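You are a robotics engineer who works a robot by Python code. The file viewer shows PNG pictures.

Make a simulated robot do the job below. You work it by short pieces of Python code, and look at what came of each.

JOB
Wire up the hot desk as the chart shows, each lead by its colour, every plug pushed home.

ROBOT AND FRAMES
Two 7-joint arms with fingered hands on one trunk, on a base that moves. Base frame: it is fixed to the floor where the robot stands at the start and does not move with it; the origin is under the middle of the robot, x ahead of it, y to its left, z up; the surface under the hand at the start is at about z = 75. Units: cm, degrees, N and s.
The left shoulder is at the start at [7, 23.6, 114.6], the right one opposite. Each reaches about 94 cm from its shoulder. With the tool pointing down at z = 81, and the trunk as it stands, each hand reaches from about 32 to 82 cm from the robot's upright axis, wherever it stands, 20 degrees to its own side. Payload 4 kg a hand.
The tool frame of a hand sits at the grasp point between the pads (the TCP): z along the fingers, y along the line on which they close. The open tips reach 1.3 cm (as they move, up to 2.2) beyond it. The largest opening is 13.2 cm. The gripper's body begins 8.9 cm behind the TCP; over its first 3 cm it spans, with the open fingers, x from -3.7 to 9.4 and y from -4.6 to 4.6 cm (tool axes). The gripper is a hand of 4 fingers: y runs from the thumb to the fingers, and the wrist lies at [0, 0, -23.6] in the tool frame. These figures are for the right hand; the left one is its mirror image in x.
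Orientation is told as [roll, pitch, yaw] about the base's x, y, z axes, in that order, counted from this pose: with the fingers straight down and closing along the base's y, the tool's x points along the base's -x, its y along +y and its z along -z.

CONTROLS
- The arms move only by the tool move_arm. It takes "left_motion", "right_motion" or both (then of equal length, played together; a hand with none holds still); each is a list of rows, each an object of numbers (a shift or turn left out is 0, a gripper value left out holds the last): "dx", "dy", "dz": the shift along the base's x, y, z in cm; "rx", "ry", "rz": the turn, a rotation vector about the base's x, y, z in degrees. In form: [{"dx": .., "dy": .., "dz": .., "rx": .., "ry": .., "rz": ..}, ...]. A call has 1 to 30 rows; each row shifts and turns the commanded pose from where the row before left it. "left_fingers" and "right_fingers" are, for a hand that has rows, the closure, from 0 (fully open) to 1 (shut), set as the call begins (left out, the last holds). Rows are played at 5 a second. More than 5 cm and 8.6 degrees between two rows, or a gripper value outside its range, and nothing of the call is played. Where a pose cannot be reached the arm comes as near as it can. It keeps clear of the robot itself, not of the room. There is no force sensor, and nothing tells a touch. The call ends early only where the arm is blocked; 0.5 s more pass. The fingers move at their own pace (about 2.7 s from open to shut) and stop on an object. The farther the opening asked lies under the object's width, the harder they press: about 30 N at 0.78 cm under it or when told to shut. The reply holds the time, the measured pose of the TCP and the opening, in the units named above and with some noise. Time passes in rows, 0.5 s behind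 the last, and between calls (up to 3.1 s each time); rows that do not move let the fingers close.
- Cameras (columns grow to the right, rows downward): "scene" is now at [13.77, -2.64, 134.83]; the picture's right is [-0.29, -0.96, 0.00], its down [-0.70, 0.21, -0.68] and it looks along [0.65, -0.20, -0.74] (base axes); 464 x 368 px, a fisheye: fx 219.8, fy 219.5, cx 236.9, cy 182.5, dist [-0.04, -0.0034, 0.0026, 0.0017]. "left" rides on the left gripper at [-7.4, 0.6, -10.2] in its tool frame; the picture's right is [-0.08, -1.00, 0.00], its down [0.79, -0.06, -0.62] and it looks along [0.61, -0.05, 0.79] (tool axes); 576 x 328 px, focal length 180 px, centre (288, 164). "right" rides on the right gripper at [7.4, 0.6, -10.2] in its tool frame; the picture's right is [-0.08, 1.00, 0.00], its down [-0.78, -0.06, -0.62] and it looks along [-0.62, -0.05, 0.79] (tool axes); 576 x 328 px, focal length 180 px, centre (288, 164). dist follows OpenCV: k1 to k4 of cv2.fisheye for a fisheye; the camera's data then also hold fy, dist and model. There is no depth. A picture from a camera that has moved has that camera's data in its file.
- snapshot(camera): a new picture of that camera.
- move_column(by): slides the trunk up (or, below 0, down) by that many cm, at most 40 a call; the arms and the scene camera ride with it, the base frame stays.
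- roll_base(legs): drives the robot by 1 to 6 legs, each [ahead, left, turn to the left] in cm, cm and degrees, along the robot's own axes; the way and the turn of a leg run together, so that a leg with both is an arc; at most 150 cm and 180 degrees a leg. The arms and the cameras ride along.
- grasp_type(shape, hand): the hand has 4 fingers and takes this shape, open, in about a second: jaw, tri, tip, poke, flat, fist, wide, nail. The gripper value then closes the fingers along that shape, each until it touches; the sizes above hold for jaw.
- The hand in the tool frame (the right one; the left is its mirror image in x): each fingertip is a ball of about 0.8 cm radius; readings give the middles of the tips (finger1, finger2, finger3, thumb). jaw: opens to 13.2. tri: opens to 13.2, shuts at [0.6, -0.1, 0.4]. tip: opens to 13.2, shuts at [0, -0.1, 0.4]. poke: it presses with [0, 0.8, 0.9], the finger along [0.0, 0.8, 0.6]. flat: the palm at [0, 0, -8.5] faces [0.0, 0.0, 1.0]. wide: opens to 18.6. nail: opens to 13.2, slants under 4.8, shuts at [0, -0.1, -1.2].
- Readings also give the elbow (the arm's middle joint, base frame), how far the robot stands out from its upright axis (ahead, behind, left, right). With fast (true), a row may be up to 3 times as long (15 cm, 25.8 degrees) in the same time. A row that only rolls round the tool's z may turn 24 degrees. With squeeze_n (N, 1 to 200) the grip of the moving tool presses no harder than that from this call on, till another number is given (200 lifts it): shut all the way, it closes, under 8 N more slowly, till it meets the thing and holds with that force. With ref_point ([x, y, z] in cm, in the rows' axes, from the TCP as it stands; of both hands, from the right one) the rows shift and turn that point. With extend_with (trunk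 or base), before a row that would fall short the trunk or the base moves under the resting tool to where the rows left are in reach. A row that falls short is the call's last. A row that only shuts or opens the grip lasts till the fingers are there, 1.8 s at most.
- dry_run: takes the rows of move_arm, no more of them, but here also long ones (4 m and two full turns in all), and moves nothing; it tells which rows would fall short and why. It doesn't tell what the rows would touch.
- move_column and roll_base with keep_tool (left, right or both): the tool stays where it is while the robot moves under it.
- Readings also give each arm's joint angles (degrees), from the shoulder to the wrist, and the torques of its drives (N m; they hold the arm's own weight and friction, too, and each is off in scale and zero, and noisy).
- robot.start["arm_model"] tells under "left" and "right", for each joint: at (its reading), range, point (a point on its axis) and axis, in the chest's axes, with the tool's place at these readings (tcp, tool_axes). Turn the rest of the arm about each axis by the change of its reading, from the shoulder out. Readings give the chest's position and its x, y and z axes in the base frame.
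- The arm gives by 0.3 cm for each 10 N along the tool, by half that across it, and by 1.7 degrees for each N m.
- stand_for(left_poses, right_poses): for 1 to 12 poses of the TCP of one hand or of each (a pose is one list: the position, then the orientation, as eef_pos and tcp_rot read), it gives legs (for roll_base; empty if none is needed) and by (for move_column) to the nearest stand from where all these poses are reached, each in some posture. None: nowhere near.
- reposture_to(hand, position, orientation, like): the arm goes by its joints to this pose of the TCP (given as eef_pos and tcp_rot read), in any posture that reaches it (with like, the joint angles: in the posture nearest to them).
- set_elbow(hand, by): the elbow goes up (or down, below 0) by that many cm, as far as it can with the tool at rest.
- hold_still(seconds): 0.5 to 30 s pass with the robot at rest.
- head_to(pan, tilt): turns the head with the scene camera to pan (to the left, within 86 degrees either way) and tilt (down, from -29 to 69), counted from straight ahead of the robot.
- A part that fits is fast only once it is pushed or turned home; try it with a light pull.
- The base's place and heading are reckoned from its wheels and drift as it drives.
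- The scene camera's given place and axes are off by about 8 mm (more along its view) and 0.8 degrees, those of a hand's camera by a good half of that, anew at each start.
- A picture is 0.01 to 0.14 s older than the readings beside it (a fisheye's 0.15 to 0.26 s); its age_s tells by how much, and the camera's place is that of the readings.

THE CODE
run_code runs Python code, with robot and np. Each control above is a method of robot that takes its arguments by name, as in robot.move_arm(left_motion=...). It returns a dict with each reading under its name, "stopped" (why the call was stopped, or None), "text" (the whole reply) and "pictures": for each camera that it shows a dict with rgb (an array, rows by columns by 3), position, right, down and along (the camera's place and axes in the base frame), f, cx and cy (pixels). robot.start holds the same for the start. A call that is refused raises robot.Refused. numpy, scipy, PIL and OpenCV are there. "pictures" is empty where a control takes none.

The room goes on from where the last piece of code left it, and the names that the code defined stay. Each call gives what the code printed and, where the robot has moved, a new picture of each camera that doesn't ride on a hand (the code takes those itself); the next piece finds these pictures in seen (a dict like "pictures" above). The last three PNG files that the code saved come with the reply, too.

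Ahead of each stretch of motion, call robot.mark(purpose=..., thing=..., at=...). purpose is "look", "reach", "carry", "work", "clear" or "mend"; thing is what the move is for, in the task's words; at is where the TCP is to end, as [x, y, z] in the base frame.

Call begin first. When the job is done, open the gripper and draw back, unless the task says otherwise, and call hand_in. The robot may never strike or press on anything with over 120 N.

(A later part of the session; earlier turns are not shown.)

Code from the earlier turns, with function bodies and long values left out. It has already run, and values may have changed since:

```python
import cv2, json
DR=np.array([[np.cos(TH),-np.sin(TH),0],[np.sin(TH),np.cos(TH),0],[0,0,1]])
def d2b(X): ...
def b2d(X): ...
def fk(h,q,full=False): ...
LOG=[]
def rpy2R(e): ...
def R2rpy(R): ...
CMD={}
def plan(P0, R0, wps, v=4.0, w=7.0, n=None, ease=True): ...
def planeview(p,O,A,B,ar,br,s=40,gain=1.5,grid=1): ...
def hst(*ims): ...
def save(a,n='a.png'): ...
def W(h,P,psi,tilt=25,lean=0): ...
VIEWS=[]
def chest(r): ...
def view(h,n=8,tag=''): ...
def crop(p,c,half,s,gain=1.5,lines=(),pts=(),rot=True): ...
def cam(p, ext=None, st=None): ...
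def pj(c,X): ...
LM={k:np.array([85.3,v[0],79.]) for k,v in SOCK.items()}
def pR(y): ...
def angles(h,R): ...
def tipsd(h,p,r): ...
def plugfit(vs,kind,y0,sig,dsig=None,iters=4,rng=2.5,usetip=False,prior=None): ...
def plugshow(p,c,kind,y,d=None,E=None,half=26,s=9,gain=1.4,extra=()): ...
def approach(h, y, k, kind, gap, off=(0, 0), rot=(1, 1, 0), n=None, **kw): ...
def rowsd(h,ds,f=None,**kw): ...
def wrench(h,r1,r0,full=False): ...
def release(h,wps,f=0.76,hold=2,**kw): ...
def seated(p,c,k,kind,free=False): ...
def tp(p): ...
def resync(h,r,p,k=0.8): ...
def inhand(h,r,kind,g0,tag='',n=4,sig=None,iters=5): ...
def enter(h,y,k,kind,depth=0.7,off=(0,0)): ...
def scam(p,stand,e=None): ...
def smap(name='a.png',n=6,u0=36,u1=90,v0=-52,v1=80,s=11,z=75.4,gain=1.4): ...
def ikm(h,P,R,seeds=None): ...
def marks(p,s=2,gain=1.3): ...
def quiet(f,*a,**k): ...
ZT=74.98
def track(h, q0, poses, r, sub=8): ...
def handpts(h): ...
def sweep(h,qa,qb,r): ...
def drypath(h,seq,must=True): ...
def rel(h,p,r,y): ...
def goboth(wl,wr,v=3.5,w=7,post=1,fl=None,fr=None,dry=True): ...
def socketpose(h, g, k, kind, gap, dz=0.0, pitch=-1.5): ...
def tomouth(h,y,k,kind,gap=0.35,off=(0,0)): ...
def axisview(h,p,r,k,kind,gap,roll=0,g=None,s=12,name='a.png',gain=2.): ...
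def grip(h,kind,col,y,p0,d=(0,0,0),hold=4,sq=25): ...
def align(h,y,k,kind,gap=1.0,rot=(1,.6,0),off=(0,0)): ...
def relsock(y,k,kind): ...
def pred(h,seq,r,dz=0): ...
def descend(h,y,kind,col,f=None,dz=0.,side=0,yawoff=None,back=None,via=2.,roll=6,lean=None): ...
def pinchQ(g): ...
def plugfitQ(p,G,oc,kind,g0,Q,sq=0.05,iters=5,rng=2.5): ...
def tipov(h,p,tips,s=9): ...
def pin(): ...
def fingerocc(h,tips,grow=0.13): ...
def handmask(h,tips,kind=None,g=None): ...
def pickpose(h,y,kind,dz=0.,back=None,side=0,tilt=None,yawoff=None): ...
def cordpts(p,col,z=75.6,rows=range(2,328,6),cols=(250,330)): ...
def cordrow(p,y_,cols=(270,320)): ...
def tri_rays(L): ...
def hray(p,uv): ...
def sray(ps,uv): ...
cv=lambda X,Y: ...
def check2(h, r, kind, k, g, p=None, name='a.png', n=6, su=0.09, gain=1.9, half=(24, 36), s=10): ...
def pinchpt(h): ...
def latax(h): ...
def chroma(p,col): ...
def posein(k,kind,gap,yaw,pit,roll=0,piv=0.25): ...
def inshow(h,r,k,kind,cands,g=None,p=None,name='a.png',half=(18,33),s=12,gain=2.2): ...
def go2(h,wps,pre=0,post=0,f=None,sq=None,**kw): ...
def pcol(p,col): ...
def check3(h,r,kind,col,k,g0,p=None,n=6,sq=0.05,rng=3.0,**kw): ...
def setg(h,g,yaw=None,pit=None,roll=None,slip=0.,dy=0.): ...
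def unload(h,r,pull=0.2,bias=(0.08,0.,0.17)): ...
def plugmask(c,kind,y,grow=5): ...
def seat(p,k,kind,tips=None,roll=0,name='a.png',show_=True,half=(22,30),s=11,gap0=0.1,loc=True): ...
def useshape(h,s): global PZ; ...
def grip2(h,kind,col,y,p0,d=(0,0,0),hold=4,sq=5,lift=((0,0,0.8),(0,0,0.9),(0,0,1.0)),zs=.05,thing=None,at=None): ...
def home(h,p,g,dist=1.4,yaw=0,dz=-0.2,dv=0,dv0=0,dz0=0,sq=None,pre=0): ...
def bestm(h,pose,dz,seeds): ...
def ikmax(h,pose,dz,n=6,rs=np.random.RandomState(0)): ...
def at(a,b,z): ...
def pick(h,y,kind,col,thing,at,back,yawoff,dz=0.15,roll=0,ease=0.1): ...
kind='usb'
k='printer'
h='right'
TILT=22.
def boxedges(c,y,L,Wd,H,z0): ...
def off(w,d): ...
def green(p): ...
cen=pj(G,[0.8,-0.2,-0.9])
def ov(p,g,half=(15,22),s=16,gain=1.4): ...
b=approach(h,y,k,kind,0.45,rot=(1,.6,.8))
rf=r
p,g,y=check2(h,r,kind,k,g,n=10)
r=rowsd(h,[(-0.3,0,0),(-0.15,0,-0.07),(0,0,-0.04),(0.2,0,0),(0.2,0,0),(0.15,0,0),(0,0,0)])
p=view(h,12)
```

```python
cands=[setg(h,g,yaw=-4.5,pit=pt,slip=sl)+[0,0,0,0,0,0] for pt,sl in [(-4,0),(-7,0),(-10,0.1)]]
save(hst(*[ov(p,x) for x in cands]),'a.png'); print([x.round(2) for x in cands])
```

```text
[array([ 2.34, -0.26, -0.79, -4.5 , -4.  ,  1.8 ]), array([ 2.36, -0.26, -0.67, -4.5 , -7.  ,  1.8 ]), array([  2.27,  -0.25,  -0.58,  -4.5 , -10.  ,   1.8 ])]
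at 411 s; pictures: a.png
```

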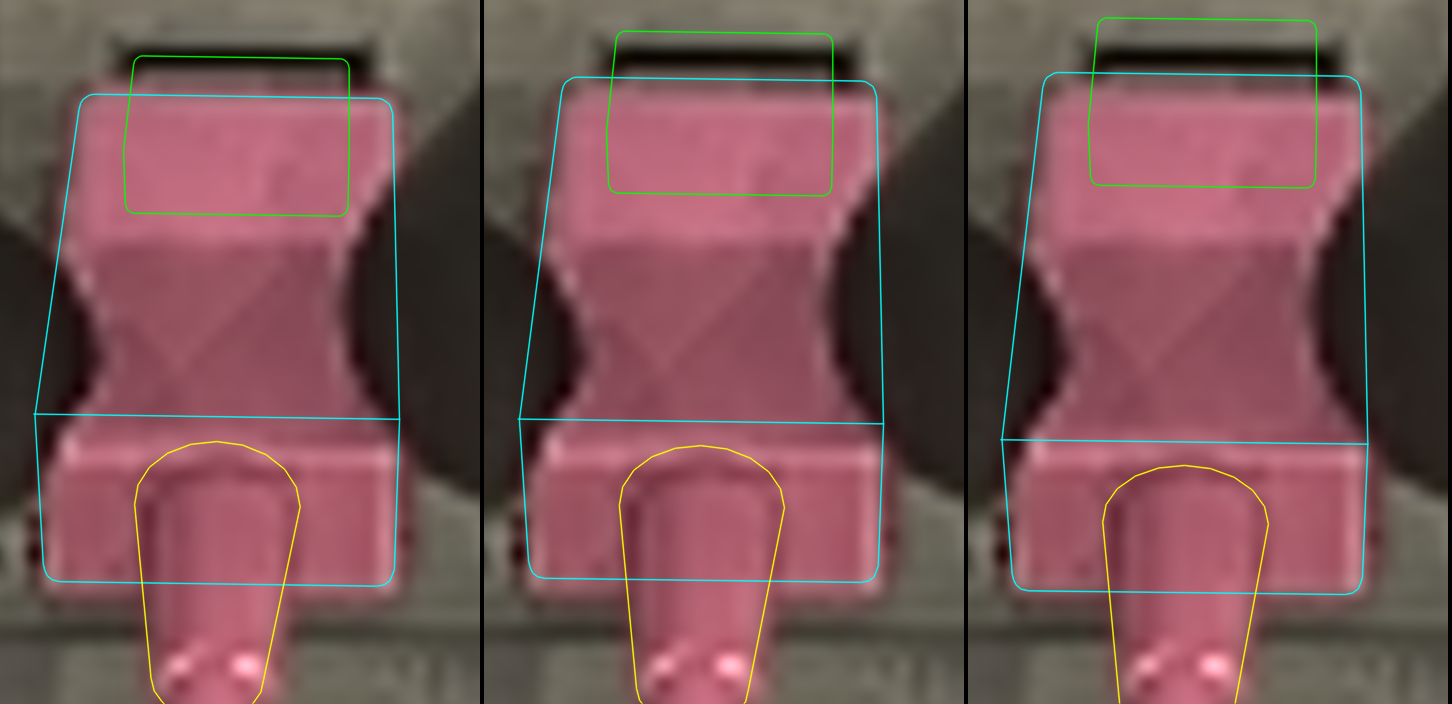

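```python
r,g3=home(h,p,g,dist=1.15,yaw=3.0,dz=-0.05,dv=-0.02,dv0=-0.1,dz0=0.26,sq=20,pre=2); F=wrench(h,r,rf)
p,c=inshow(h,r,k,kind,[(.5,0,0,0),(.1,0,0,0)],g3,gain=1.6); save(hst(ov(p,g),crop(p,cen,(44,34),10,1.7)),'b.png')
```

```text
t 412.5 None pos [ 83.07 -26.25  80.09] err [-0.8  -0.02 -0.08] ang [ 6.3 20.8 -1.9] w 1.08 tips [[2.23, 7.82, 0.39], [-0.02, 1.16, 0.44], [-2.24, 7.69, 0.4], [-0.03, -1.61, 0.24]]
   push force (desk) [15.4  0.4 -3.5] res [ 0.54  0.17 -0.13 -0.23 -0.04  0.03 -0.09]
   sock3 printer cam shift [ 0.   -0.06  0.04] [52. 16.  0.] res 5.2 hole px 0
   tips rel. socket [[-5.05, 7.5, -0.51], [-2.21, 1.14, 0.46], [-0.89, 7.88, 1.06], [-1.97, -1.61, 0.74]]
at 413 s; pictures: scene, a.png, b.png
```

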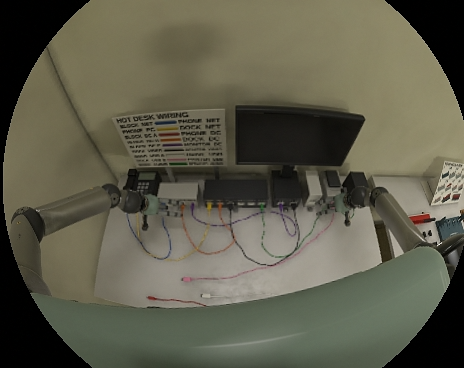

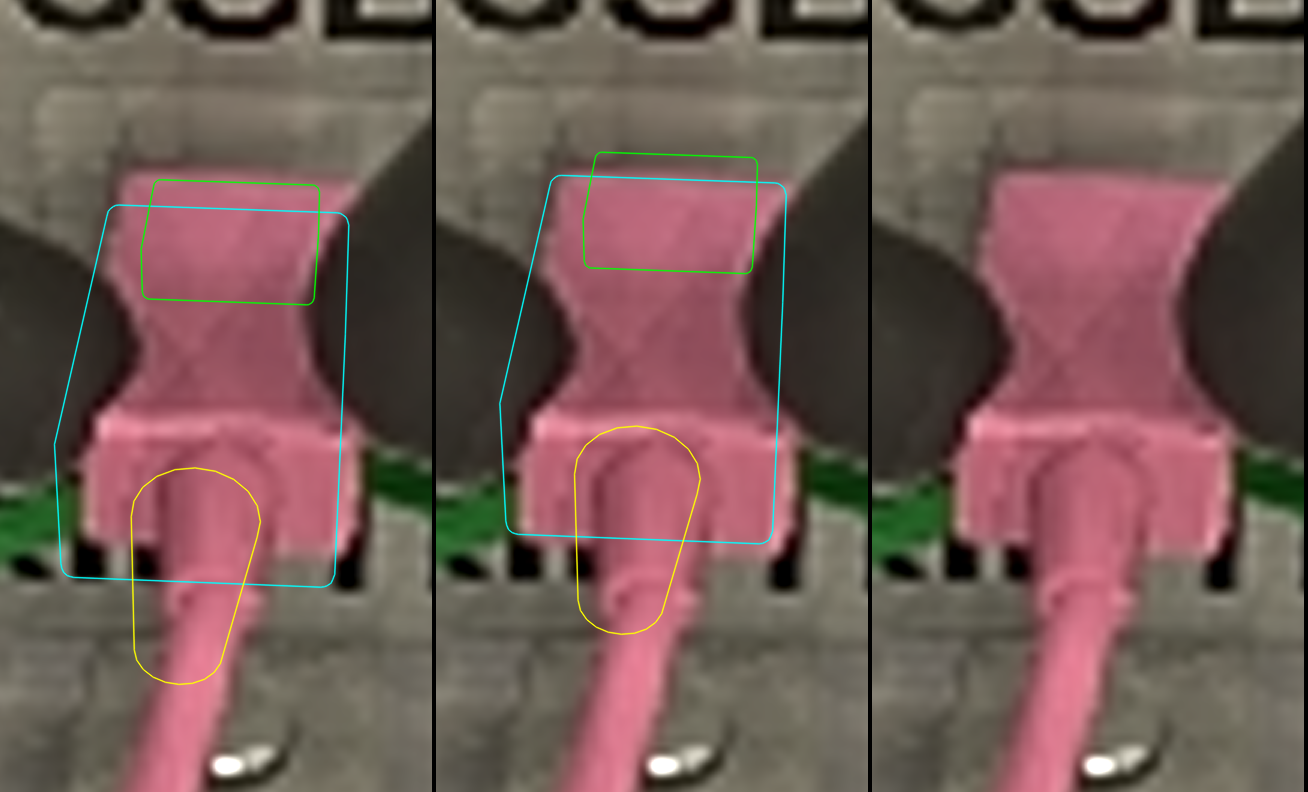

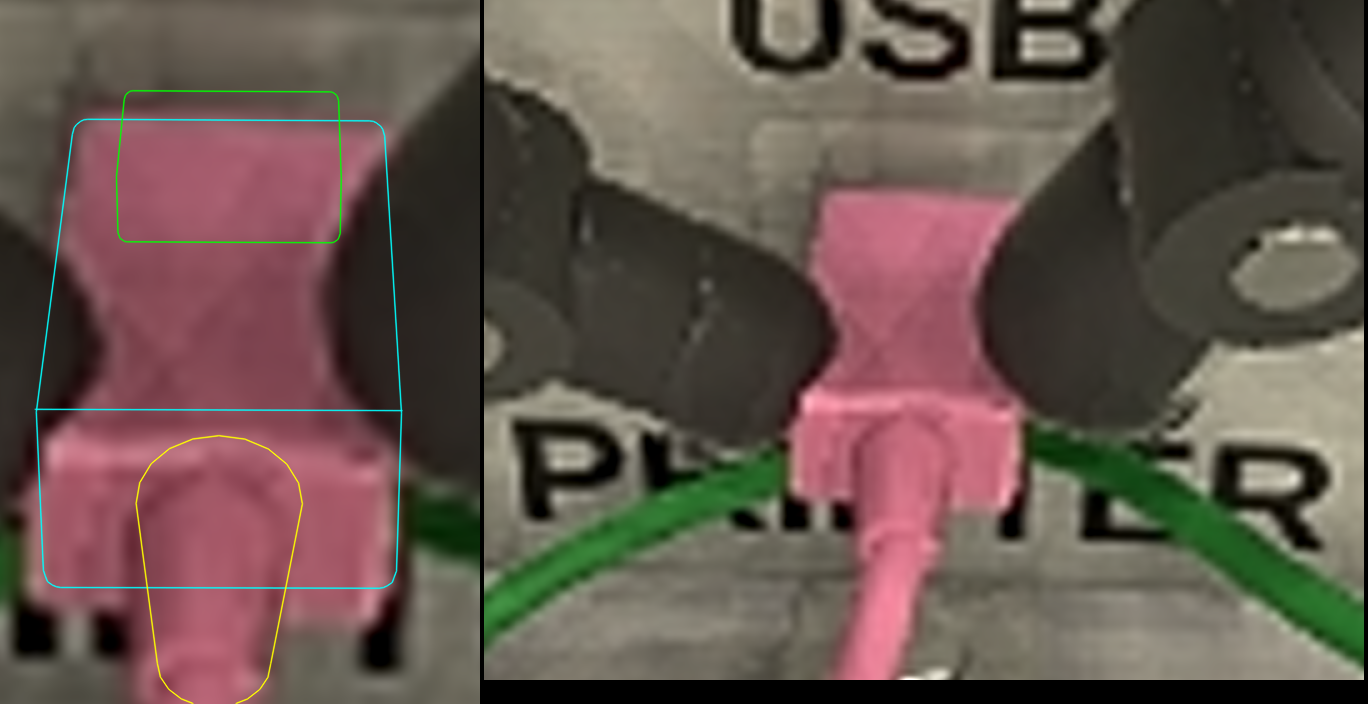

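```python
r,g4=home(h,p,g3,dist=0.22,yaw=1.0,dz=0.05,dv=0.05); F=wrench(h,r,rf)
r=unload(h,r,pull=.2,bias=(0.1,-0.1,0.05)); F=wrench(h,r,rf)
P0,R0=CMD[h]
robot.mark(purpose='clear',thing='pink lead',at=list(P0+DR@np.array([-2.7,0,4])))
r=go2(h,[(P0+DR@np.array([-0.8,0,1.7]),R0),(P0+DR@np.array([-2.7,0,4]),R0)],pre=2,post=1,f=0.775,v=2.0)
p=view(h,10); y,im=seat(p,k,kind,r[h+'_fingertips']); save(hst(im,crop(p,pj(cam(p),LM[k]-[1.5,0,0]),(30,30),11,1.6)),'a.png'); ps=smap('b.png')
```

```text
t 413.8 None pos [ 83.06 -26.23  80.18] err [-1.02 -0.05 -0.04] ang [ 7.6 20.7 -2.1] w 1.15 tips [[2.23, 7.82, 0.39], [-0.02, 1.16, 0.44], [-2.24, 7.69, 0.4], [0.01, -1.48, 0.28]]
   push force (desk) [19.5  1.4 -5.8] res [-0.04  0.67 -0.35 -0.18 -0.    0.1  -0.15]
t 414.5 None pos [ 82.81 -26.12  80.29] err [0.06 0.01 0.16] ang [ 7.3 21.5 -2. ] w 1.12 tips [[2.23, 7.82, 0.39], [-0.02, 1.16, 0.44], [-2.24, 7.69, 0.4], [0.01, -1.57, 0.29]] tq [7.34, 14.23, 5.94, 4.12, -0.03, 0.63, -0.12]
   push force (desk) [-2.7  3.   1.1] res [-0.1   0.68  0.28 -0.4  -0.03  0.16  0.01]
t 417.1 None rows 7 pos [ 80.   -26.17  84.24] err [-0.06 -0.04  0.11] ang [ 7.5 21.6 -2. ] w 2.91 q [-12.0, 53.0, -6.0, 91.0, -44.0, -33.0, -21.0] tips [[2.29, 10.23, -1.26], [0.01, 2.29, 0.51], [-2.29, 10.35, -1.29], [0.03, -2.39, 0.34]]
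   sock3 printer cam shift [ 0.01 -0.18 -0.05] [106.  -7.   0.] res 8.1 hole px 0
  seated printer gap 0.2 [-0.01 -0.  ] [ 2.5 -0.3  5.2] (65, 0.141)
at 417 s; pictures: scene, a.png, b.png
```

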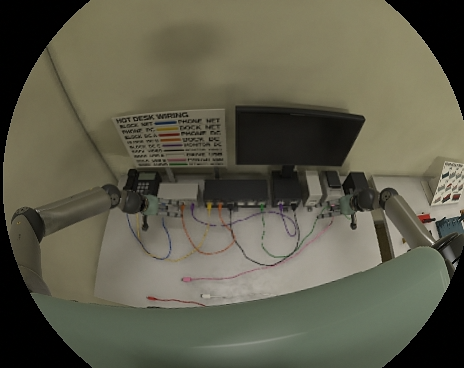

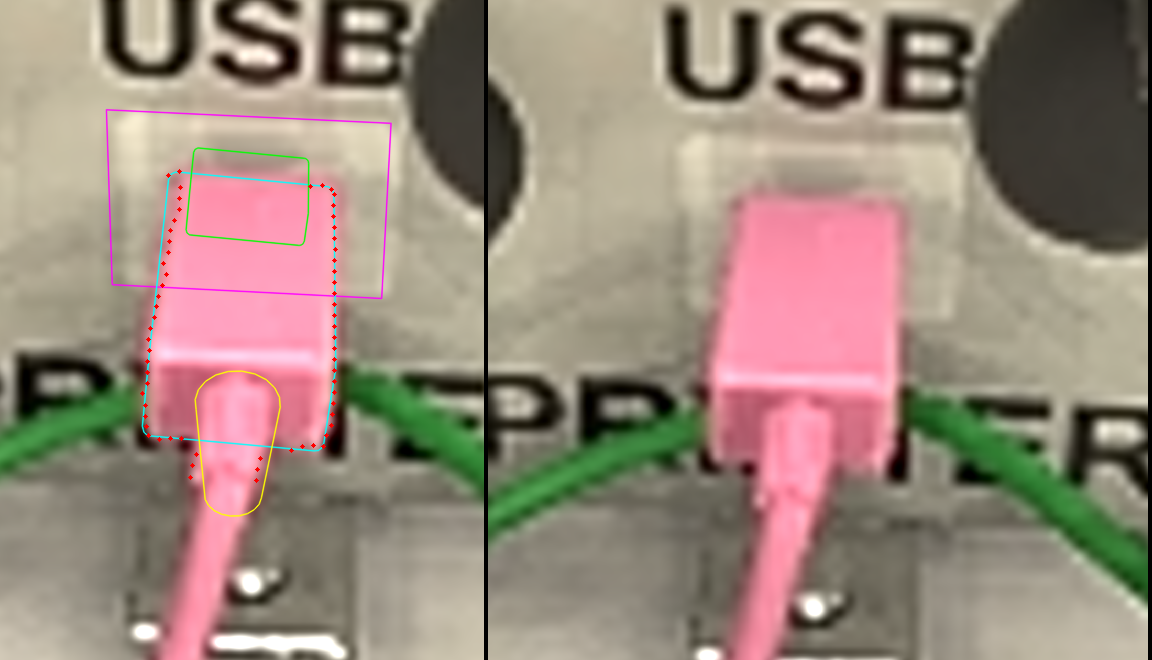

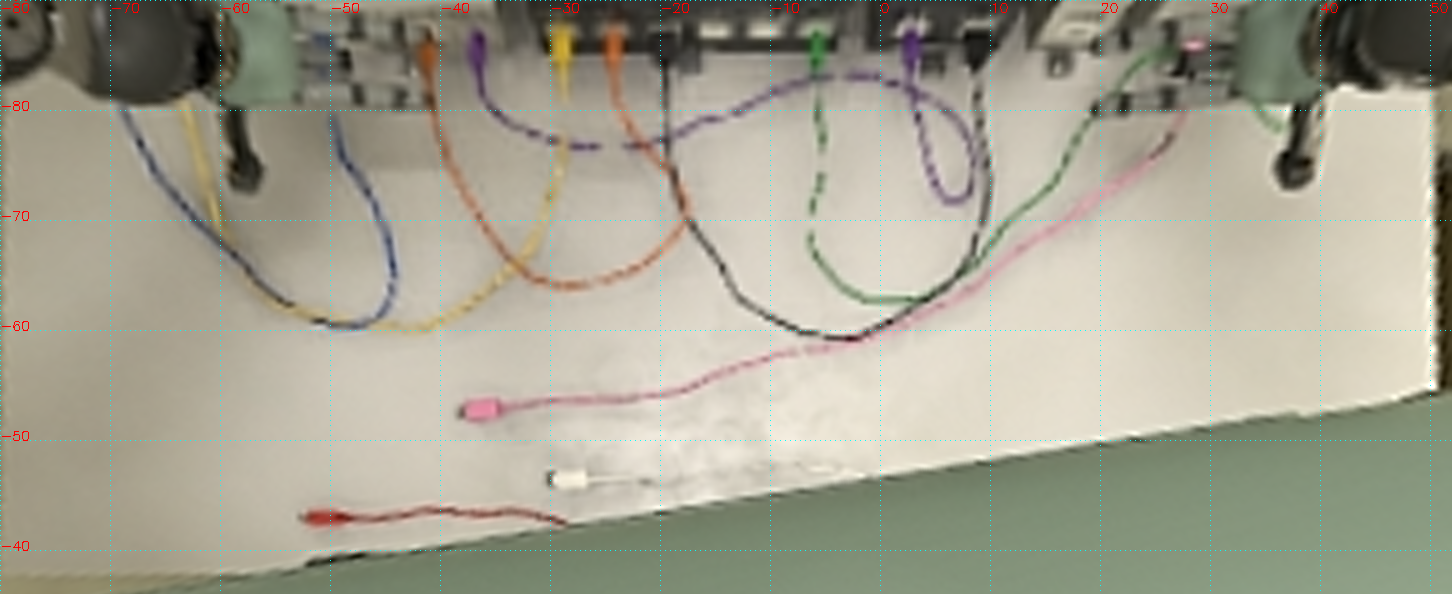

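```python
col='white'; k='drive'; r=LOG[-1]
# white R from the side view taken earlier
wps=[W(h,[70,-28,87],-15,TILT),W(h,[55,-33,85],-65,TILT),W(h,[48,-35.5,82],-86,TILT)]
seq=plan(*CMD[h],wps); drypath(h,seq,False); pred(h,seq[::3]+[seq[-1]],r)
v_=VIEWS[181]; c1=cam(v_); save(planeview(dict(rgb=v_['rgb'],**{}) if False else v_,d2b([0,0,75.5]),DR@np.array([0,-1,0]),DR@np.array([-1,0,0]),(25,52),(-58,-38),30,1.3,2),'a.png') if False else None
uv=pj(c1,np.array([48,-41,75.5])); print(uv); save(crop(v_,uv,(30,20),16,1.2,[(pj(c1,np.array([[47,-43,75.5],[49,-43,75.5],[49,-39,75.5],[47,-39,75.5],[47,-43,75.5]])),(255,0,255))]),'a.png')
```

```text
every row is in reach
   [ 79. -26.  85.] [-14.  54.  -4.  93. -44. -34. -18.] err 0.0 margin 40.0 elbow [ 40. -35. 122.]
   [ 70. -28.  87.] [-38.  53.  11. 109. -40. -42.   1.] err 0.0 margin 28.0 elbow [ 33. -36. 125.]
   [ 63. -30.  87.] [-48.  45.  17. 115. -36. -51.  12.] err 0.0 margin 18.0 elbow [ 27. -34. 124.]
   [ 58. -32.  86.] [-52.  37.  20. 117. -32. -59.  22.] err 0.0 margin 14.0 elbow [ 22. -31. 124.]
   [ 51. -34.  83.] [-55.  28.  23. 114. -28. -62.  30.] err 0.0 margin 11.0 elbow [ 18. -28. 123.]
   [ 48. -36.  82.] [-55.  25.  23. 112. -26. -62.  33.] err 0.0 margin 11.0 elbow [ 17. -26. 123.]
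[275.3713956  203.80975752]
at 417 s; pictures: scene, a.png
```

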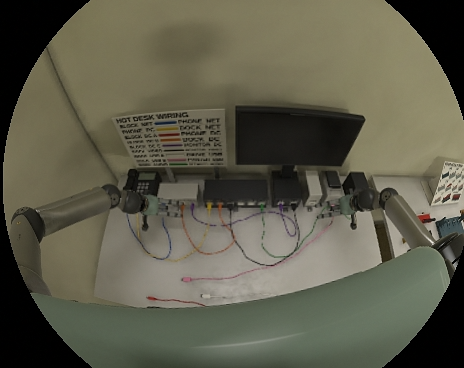

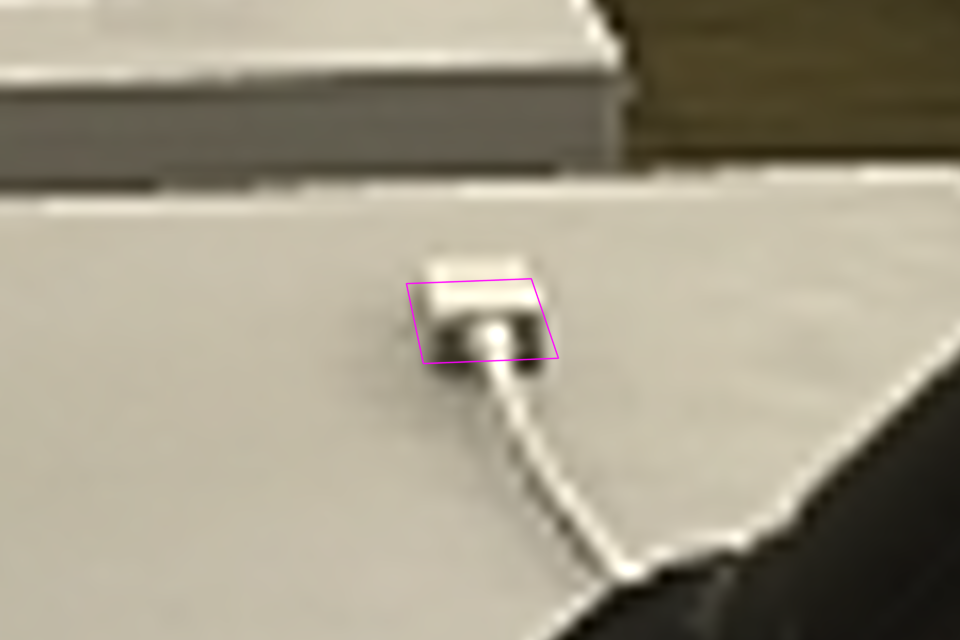

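```python
pose=W(h,[48,-35.7,82],-86,TILT); best=ikmax(h,pose,0,n=9); print(best)
q0=np.array(r[h+'_joint angles']); c_,A_=chest(r)
for q1 in (np.array(best[1]),):
  for s in np.linspace(0,1,9):
    p_,R_,pts_,axs=fk(h,q0+(q1-q0)*s,True); print(round(s,2),b2d(c_+A_@p_).round(1),angles(h,DR.T@A_@R_).round(),'elbow',b2d(c_+A_@pts_[3]).round())
rr=dict(r); rr[h+'_joint angles']=np.array(best[1])
seq2=plan(*pose,[W(h,[48,-39.5,76.1],-86,TILT),W(h,[49,-39,82],-86,TILT),W(h,[60,-30,86],-35,TILT),W(h,[72,-17,85],0,TILT),W(h,[83.2,-16.3,80.1],6,22),W(h,[78,-16.3,86],6,22),W(h,[60,10,88],50,22),W(h,[53,31,82],94,22),W(h,[53,35,76],94,22)]); pred(h,seq2[::4]+[seq2[-1]],rr)
```

```text
(32, [19.0, 85.0, -96.0, 112.0, -21.0, -48.0, 106.0], [45.0, -41.0, 137.0])
0.0 [ 79.8 -26.1  84.5] [ 8. 22. -2.] elbow [ 41. -35. 122.]
0.12 [ 78.6 -23.8  83.5] [-1. 20. -0.] elbow [ 43. -35. 123.]
0.25 [ 76.4 -22.7  82.5] [-10.  19.   1.] elbow [ 44. -36. 125.]
0.38 [ 73.3 -22.8  81.4] [-20.  17.   1.] elbow [ 45. -37. 126.]
0.5 [ 69.5 -24.   80.6] [-31.  16.   1.] elbow [ 46. -38. 128.]
0.62 [ 65.  -26.2  80.1] [-43.  16.  -0.] elbow [ 46. -39. 130.]
0.75 [ 60.  -29.1  80.1] [-57.  17.  -1.] elbow [ 46. -39. 132.]
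0.88 [ 54.5 -32.5  80.8] [-71.  19.  -1.] elbow [ 46. -40. 135.]
1.0 [ 48.4 -35.9  82.2] [-86.  22.   0.] elbow [ 45. -41. 137.]
   [ 48. -37.  80.] [ 18.  82. -97. 106. -17. -45. 104.] err 0.0 margin 38.0 elbow [ 45. -40. 135.]
   [ 50. -39.  83.] [ 19.  88. -97. 110. -16. -44.  95.] err 0.0 margin 34.0 elbow [ 45. -41. 139.]
   [ 55. -34.  86.] [ 20.  91. -96. 117.  -5. -46.  62.] err 0.0 margin 27.0 elbow [ 44. -41. 140.]
   [ 63. -27.  86.] [ 25.  86. -92. 118.  -6. -44.  35.] err 0.0 margin 26.0 elbow [ 46. -41. 138.]
   [ 73. -17.  85.] [ 34.  73. -86. 110. -21. -38.  19.] err 0.0 margin 34.0 elbow [ 51. -38. 132.]
   [ 80. -17.  84.] [ 40.  67. -84.  97. -27. -30.  14.] err 0.0 margin 47.0 elbow [ 54. -36. 130.]
   [71. -9. 87.] [ 37.  72. -88. 118. -23. -38.   2.] err 0.0 margin 26.0 elbow [ 51. -37. 132.]
   [61.  7. 88.] [ 36.  56. -92. 126. -26. -53.  -8.] err 0.0 margin 18.0 elbow [ 55. -32. 125.]
   [56. 21. 86.] [ 39.  33. -94. 116. -41. -53. -13.] err 0.0 margin 28.0 elbow [ 60. -20. 118.]
   [53. 32. 80.] [  40.   11. -100.   91.  -40.  -41.  -31.] err 0.0 margin 34.0 elbow [ 61.  -7. 116.]
   [53. 35. 76.] [  38.    5. -102.   78.  -33.  -36.  -37.] err 0.0 margin 28.0 elbow [ 59.  -4. 115.]
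at 417 s; pictures: none, as the robot has not moved
```

```python
robot.mark(purpose='reach',thing='white lead',at=list(d2b([48,-40,76.1])))
r=go2(h,[W(h,[72,-27.5,86.5],-8,TILT)],v=4)
r=robot.reposture_to(hand=h,position=list(pose[0]),orientation=list(R2rpy(pose[1])),like=[19,83,-94,111,-21,-48,104]); LOG.append(r); CMD[h]=pose
print(r['stopped'],r['clock'],b2d(r[h+'_eef_pos']).round(2),angles(h,DR.T@rpy2R(r[h+'_tcp_rot'])).round(1),np.round(r[h+'_joint angles']),r[h+'_grip_width'],b2d(r['chest position']).round(1))
p=view(h,12); c=cam(p)
y=np.array([48,-42.3,ZT+.53,-90,0,0.]); cen_=pj(c,y[:3]+[0,1.5,0])
save(hst(plugshow(p,c,kind,y,None,None,half=30,s=8,gain=1.2),cv2.resize(crop(p,(287.5,163.5),(288,164),1.46,1.2),None,fx=1,fy=1)),'a.png')
```

```text
t 418.4 None rows 4 pos [ 71.95 -27.6   86.65] err [-0.05 -0.1   0.15] ang [-7.9 21.8 -0.3] w 2.91 q [-34.0, 55.0, 8.0, 107.0, -40.0, -38.0, -4.0] tips [[2.29, 10.23, -1.26], [0.01, 2.29, 0.51], [-2.29, 10.35, -1.29], [0.03, -2.39, 0.34]]
None 422.0 [ 48.05 -35.81  81.85] [-86.1  22.    0. ] [ 12.  85. -90. 112. -20. -48. 105.] 2.91 [ 28.   15.  142.6]
at 422 s; pictures: scene, a.png
```

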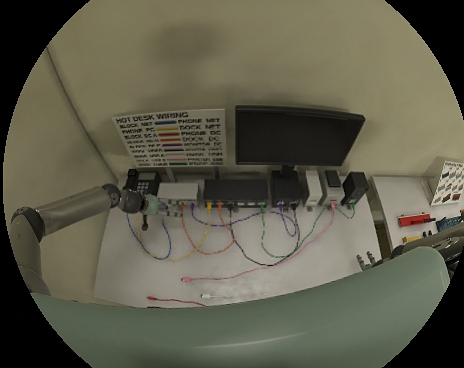

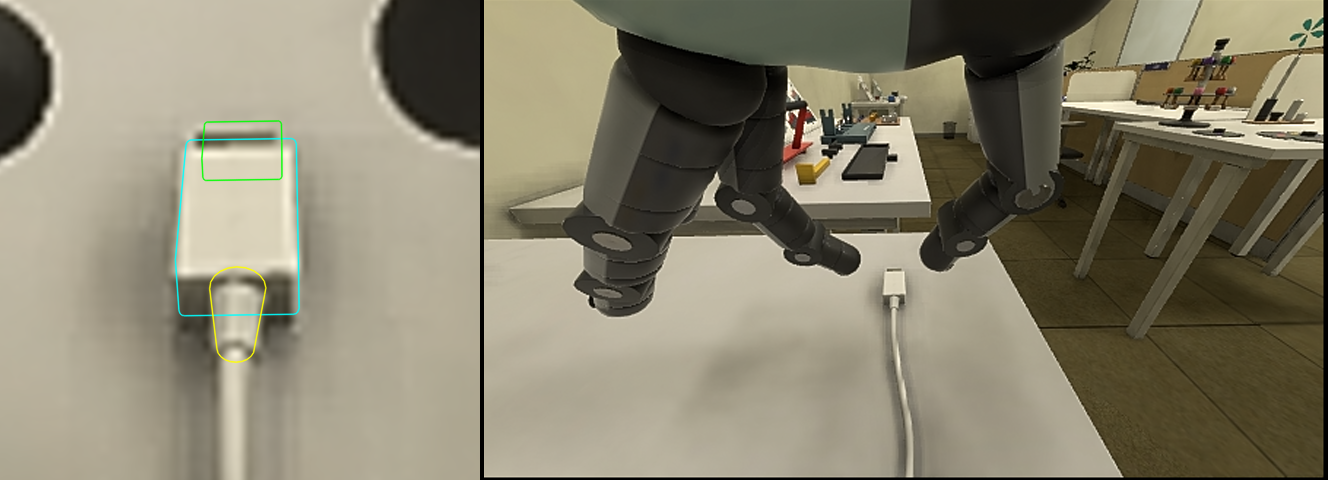

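```python
y=np.array([48.07,-42.08,ZT+.53,-88.8,0,0.]); oc=fingerocc(h,r[h+'_fingertips'])
y1,d,E,q=plugfit([(p,c,oc)],kind,y,[.3,.3,0,3,0,0],None,iters=5,rng=1.5); print(y1.round(2),q)
im0=plugshow(p,c,kind,y1,None,E[0],half=22,s=10,gain=1.2)
if abs(y1[:2]-y[:2]).max()<0.2: y=y1
rf=LOG[-1]
r,p,y2=descend(h,y,kind,col,back=2.3,yawoff=4,via=2.0,roll=0,dz=0.1,lean=1.0); F=wrench(h,r,rf)
T=(tipsd(h,p,r)-y2[:3])@pR(np.r_[y2[:4],0,0]); print(T.round(2), tipsd(h,p,r)[:,2].round(2))
save(hst(im0,plugshow(p,cam(p),kind,y2,None,None,half=22,s=10,gain=1.2)),'b.png')
```

```text
[ 48.06 -42.05  75.51 -88.78   0.     0.  ] (59, 0.212)
t 423.6 None rows 6 pos [ 47.89 -39.64  76.41] err [-0.21 -0.06  0.31] ang [-84.8  22.2   0.4] w 2.99 q [9.0, 79.0, -91.0, 98.0, -11.0, -41.0, 98.0] tips [[2.29, 10.23, -1.26], [0.01, 2.29, 0.51], [-2.29, 10.35, -1.29], [-0.01, -2.26, 0.28]]
   tool [ 47.67 -39.66  76.39] [-84.8  22.1   0.5] cmd [ 48.09 -39.57  76.1 ]
   plug [ 47.97 -41.9   75.4  -88.86   0.     0.  ] (80, 0.197)
   tips rel. plug [[-5.56, 9.76, 1.38], [-2.23, 2.04, 0.53], [-1.35, 10.17, 3.13], [-1.97, -2.5, 0.71]]
   push force (desk) [  2.9  -0.8 -15.2] res [-0.98  1.71 -1.02 -0.02  0.22  0.2   0.08]
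[[-5.56  9.76  1.38]
 [-2.23  2.04  0.53]
 [-1.35 10.17  3.13]
 [-1.97 -2.5   0.71]] [76.78 75.93 78.53 76.11]
at 424 s; pictures: scene, a.png, b.png
```

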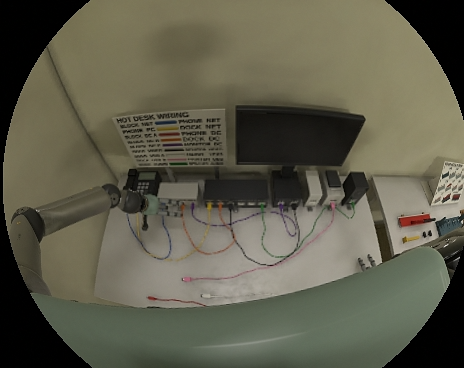

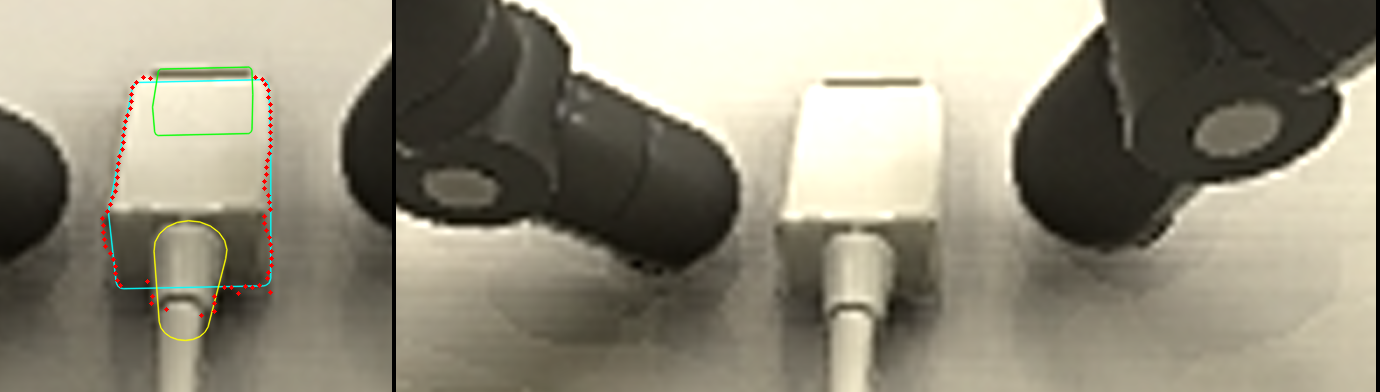

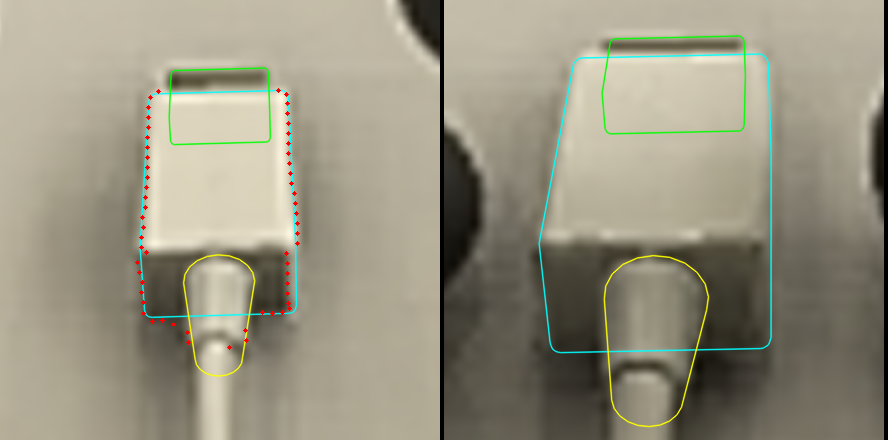

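```python
r,p,g=grip2(h,kind,'white',y2,p,d=(0.05,0.05,0.18),thing='white lead',at=LM[k]-[2.1,0,-1],zs=.08)
save(hst(ov(p,g,gain=1.1),crop(p,cen,(15,22),16,1.1)),'b.png')
```

```text
t 425.1 None pos [ 47.9  -39.63  76.43] err [-0.24 -0.11  0.15] ang [-84.7  22.1   0.4] w 1.52 tips [[2.27, 9.71, -0.78], [0.02, 1.19, 0.6], [-2.32, 9.81, -0.81], [-0.02, -1.85, 0.31]] tq [2.97, 14.66, 3.11, 0.13, 1.17, 0.2, -0.05]
t 426.2 None pos [ 47.99 -39.61  79.07] err [-0.15 -0.09  0.09] ang [-84.7  21.9   0.9] w 1.24 tips [[2.26, 8.95, -0.25], [-0.03, 1.34, 0.47], [-2.31, 9.17, -0.34], [-0.01, -1.78, 0.4]] tq [2.28, 17.86, 1.51, 0.01, -0.03, -0.52, -0.02]
   grip [ 2.13 -0.31 -0.93 -3.68 -0.21 -1.68] (43, 0.183) Q [-1.96 -0.01  0.47]
at 426 s; pictures: scene, a.png, b.png
```

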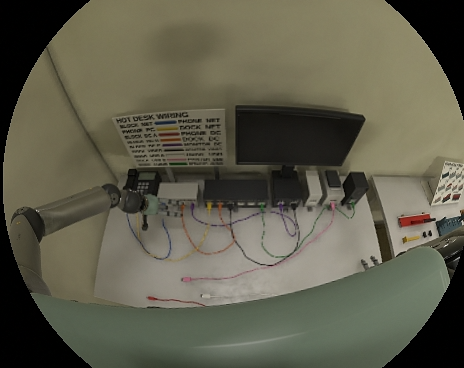

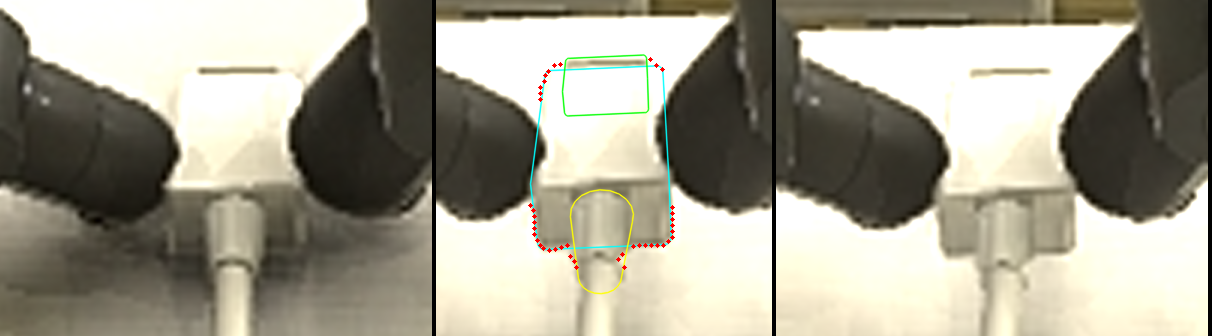

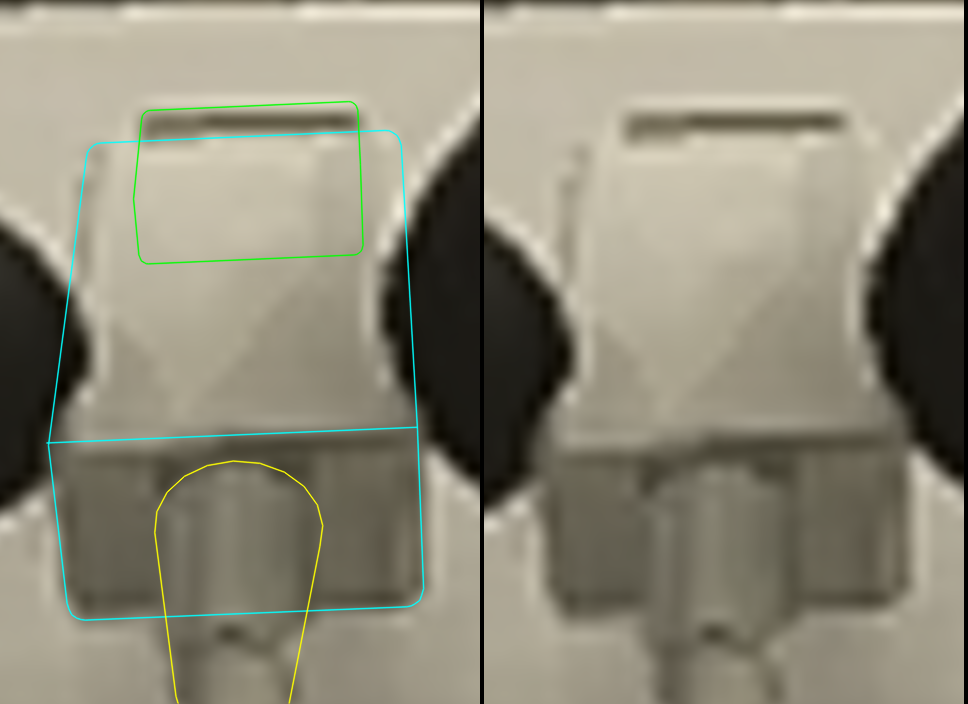

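```python
r=rowsd(h,[(0.2,0,1.2),(0.6,0,1.2),(0.8,0.1,0.8)],f=1.0,squeeze_n=8)
p,g1,E=inhand(h,r,kind,g); print(g1.round(2))
save(hst(ov(p,g1,gain=1.1),crop(p,cen,(15,22),16,1.1)),'b.png')
if abs(g1[3:]-g[3:]).max()<5: 
    g=g1
    P,psi,t=socketpose(h,g,k,kind,4.5,dz=.6,pitch=g[4]); print(P.round(2),psi,t)
    wps=[W(h,[60,-37,86],-50,TILT),W(h,[70,-26,86],-10,TILT),W(h,P+[-1.5,-1,2.0],psi,t),W(h,P,psi,t)]
    seq=plan(*CMD[h],wps); drypath(h,seq)
    r=go2(h,wps,post=1,v=3.0); rf=r
    p,g2,y=check3(h,r,kind,'white',k,g)
    save(hst(ov(p,g2,gain=1.2),cv2.resize(crop(p,(287.5,163.5),(288,164),1.8,1.4),None,fx=1,fy=1)),'b.png'); ps=smap('c.png')
```

```text
t 427.2 None pos [ 49.63 -39.5   82.23] err [-0.11 -0.08  0.05] ang [-84.7  21.9   0.9] w 1.22 tips [[2.27, 8.9, -0.22], [-0.03, 1.34, 0.47], [-2.28, 8.97, -0.21], [-0.01, -1.78, 0.4]] tq [1.99, 18.14, 2.22, 0.33, -0.06, -0.69, -0.06]
   in hand [ 2.14 -0.3  -0.93 -3.35 -0.15  0.08] slip [0.01 0.01] bias 0.16 43 0.08
[ 2.14 -0.3  -0.93 -3.35 -0.15  0.08]
[ 77.8  -16.15  80.7 ] 3.3496613298064397 21.84937495627411
every row is in reach
t 431.4 None rows 18 pos [ 77.87 -16.1   80.74] err [0.07 0.05 0.04] ang [ 3.3 21.9  0. ] w 1.22 q [32.0, 65.0, -80.0, 97.0, -22.0, -33.0, 13.0] tips [[2.32, 8.74, -0.18], [-0.03, 1.34, 0.47], [-2.25, 8.7, -0.08], [-0.01, -1.78, 0.4]]
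   in hand [ 2.11 -0.29 -0.93 -3.   -0.69 -0.16] slip [-0.03 -0.01] bias 0.18 42 0.18
   sock3 drive cam shift [-0.02 -0.    0.06] [ 129.  -30. -113.] res 7.2 hole px 60
   gap 5.35 tip [-4.5   0.08  0.6 ] rear(v,z) [0.07 0.58] ypr [ 0.2 -0.5 -0.2]
at 431 s; pictures: scene, a.png, b.png, c.png
```

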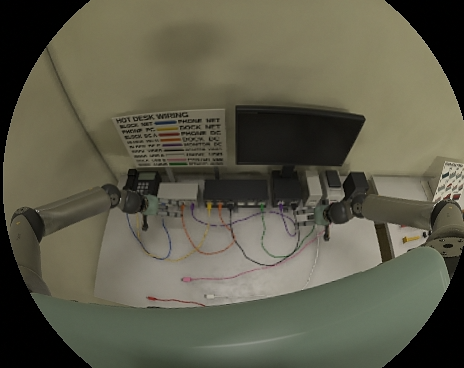

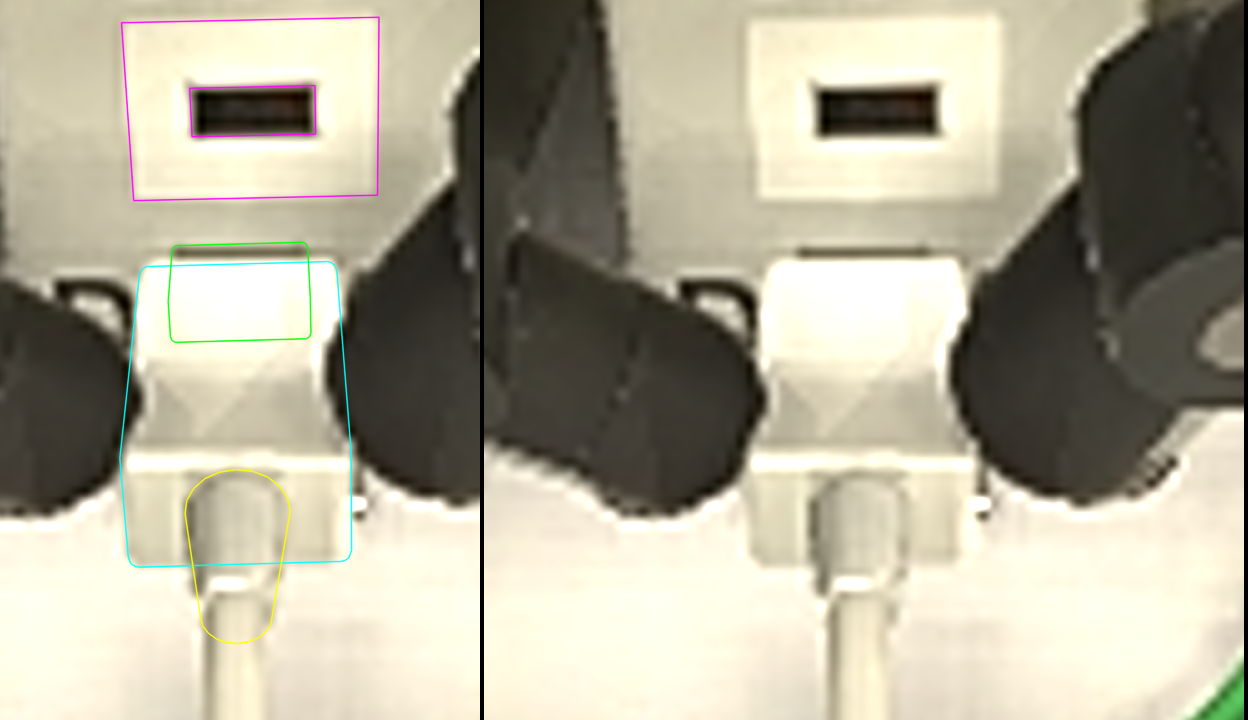

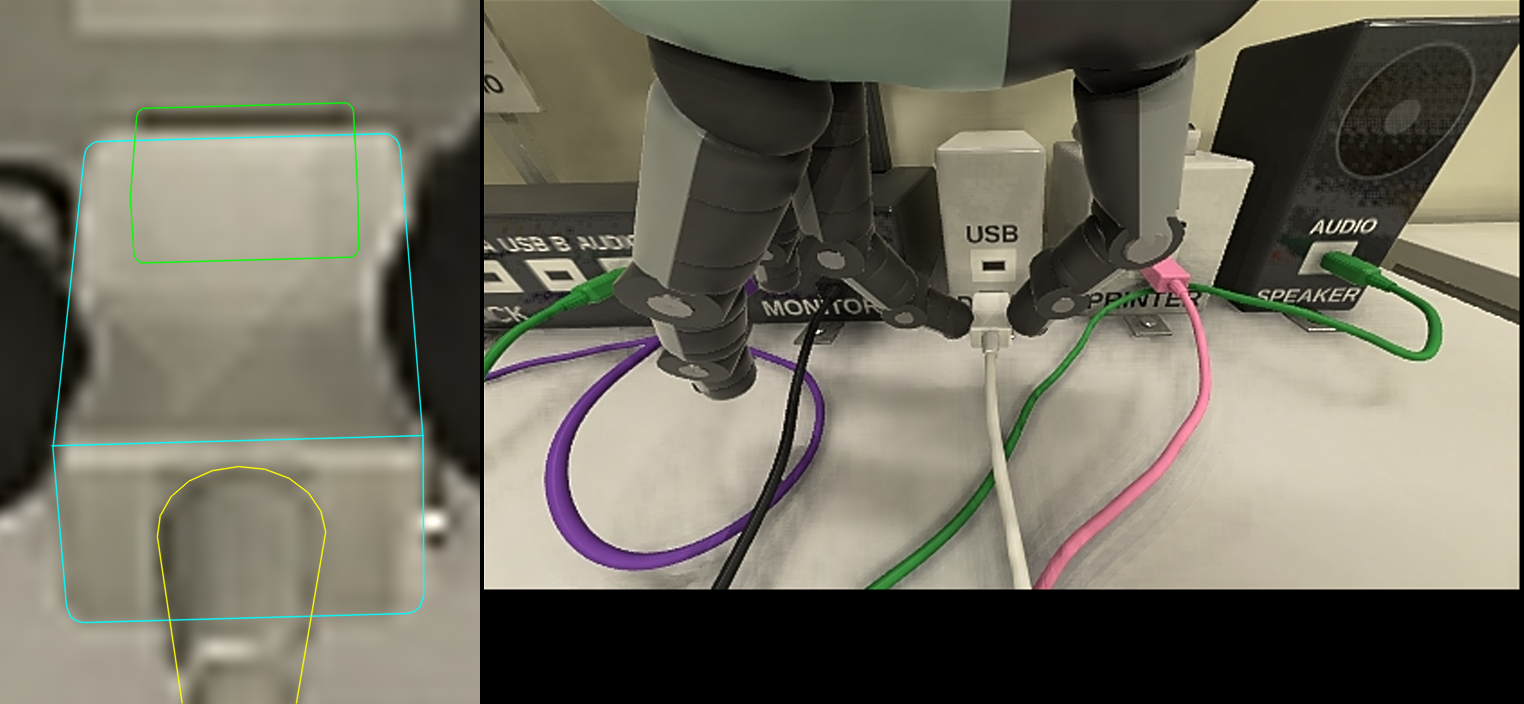

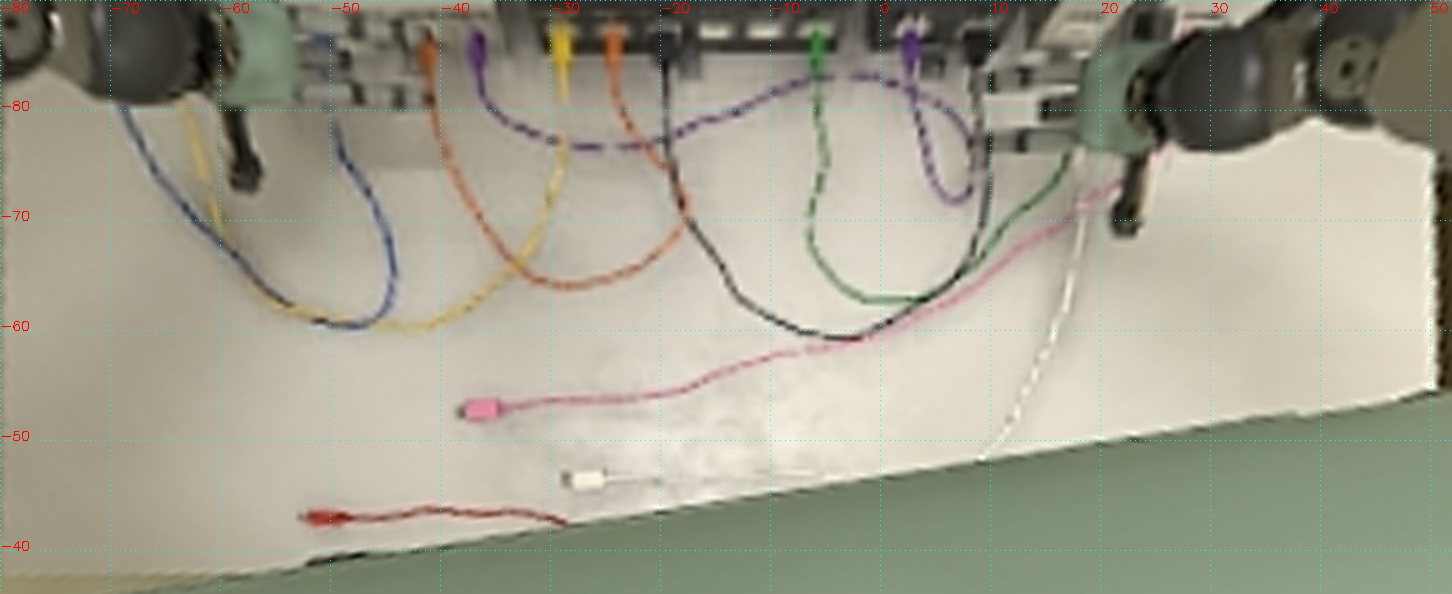

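```python
g=g2; y_=y.copy(); y_[5]-=1.0
robot.mark(purpose='work',thing='white plug into DRIVE USB',at=list(d2b(LM[k]-[2.1,0,-0.9])))
b=approach(h,y_,k,kind,0.6,rot=(1,.6,.8)); r=go2(h,[b],n=4,post=1); F=wrench(h,r,rf); rf=r
p,g,y=check2(h,r,kind,k,g,n=10,gain=1.5); save(hst(ov(p,g,gain=1.2),crop(p,(287.5,163.5),(110,60),5,1.5)),'b.png')
```

```text
t 432.7 None rows 5 pos [ 81.69 -16.22  80.13] err [-0.02  0.01  0.01] ang [ 3.3 21.8  1. ] w 1.22 q [34.0, 62.0, -78.0, 90.0, -25.0, -29.0, 12.0] tips [[2.32, 8.74, -0.18], [-0.03, 1.34, 0.47], [-2.25, 8.7, -0.08], [-0.01, -1.78, 0.4]]
   push force (desk) [ 0.1 -0.4  2.2] res [-0.02  0.22 -0.31  0.02  0.03  0.02  0.04]
   sock3 drive cam shift [-0.01 -0.18 -0.04] [ 85.  -9. -83.] res 6.6 hole px 23
   gap 1.49 tip [-0.64 -0.01  0.03] rear(v,z) [-0.02  0.01] ypr [ 0.3 -0.4  0.9]
at 433 s; pictures: scene, a.png, b.png
```

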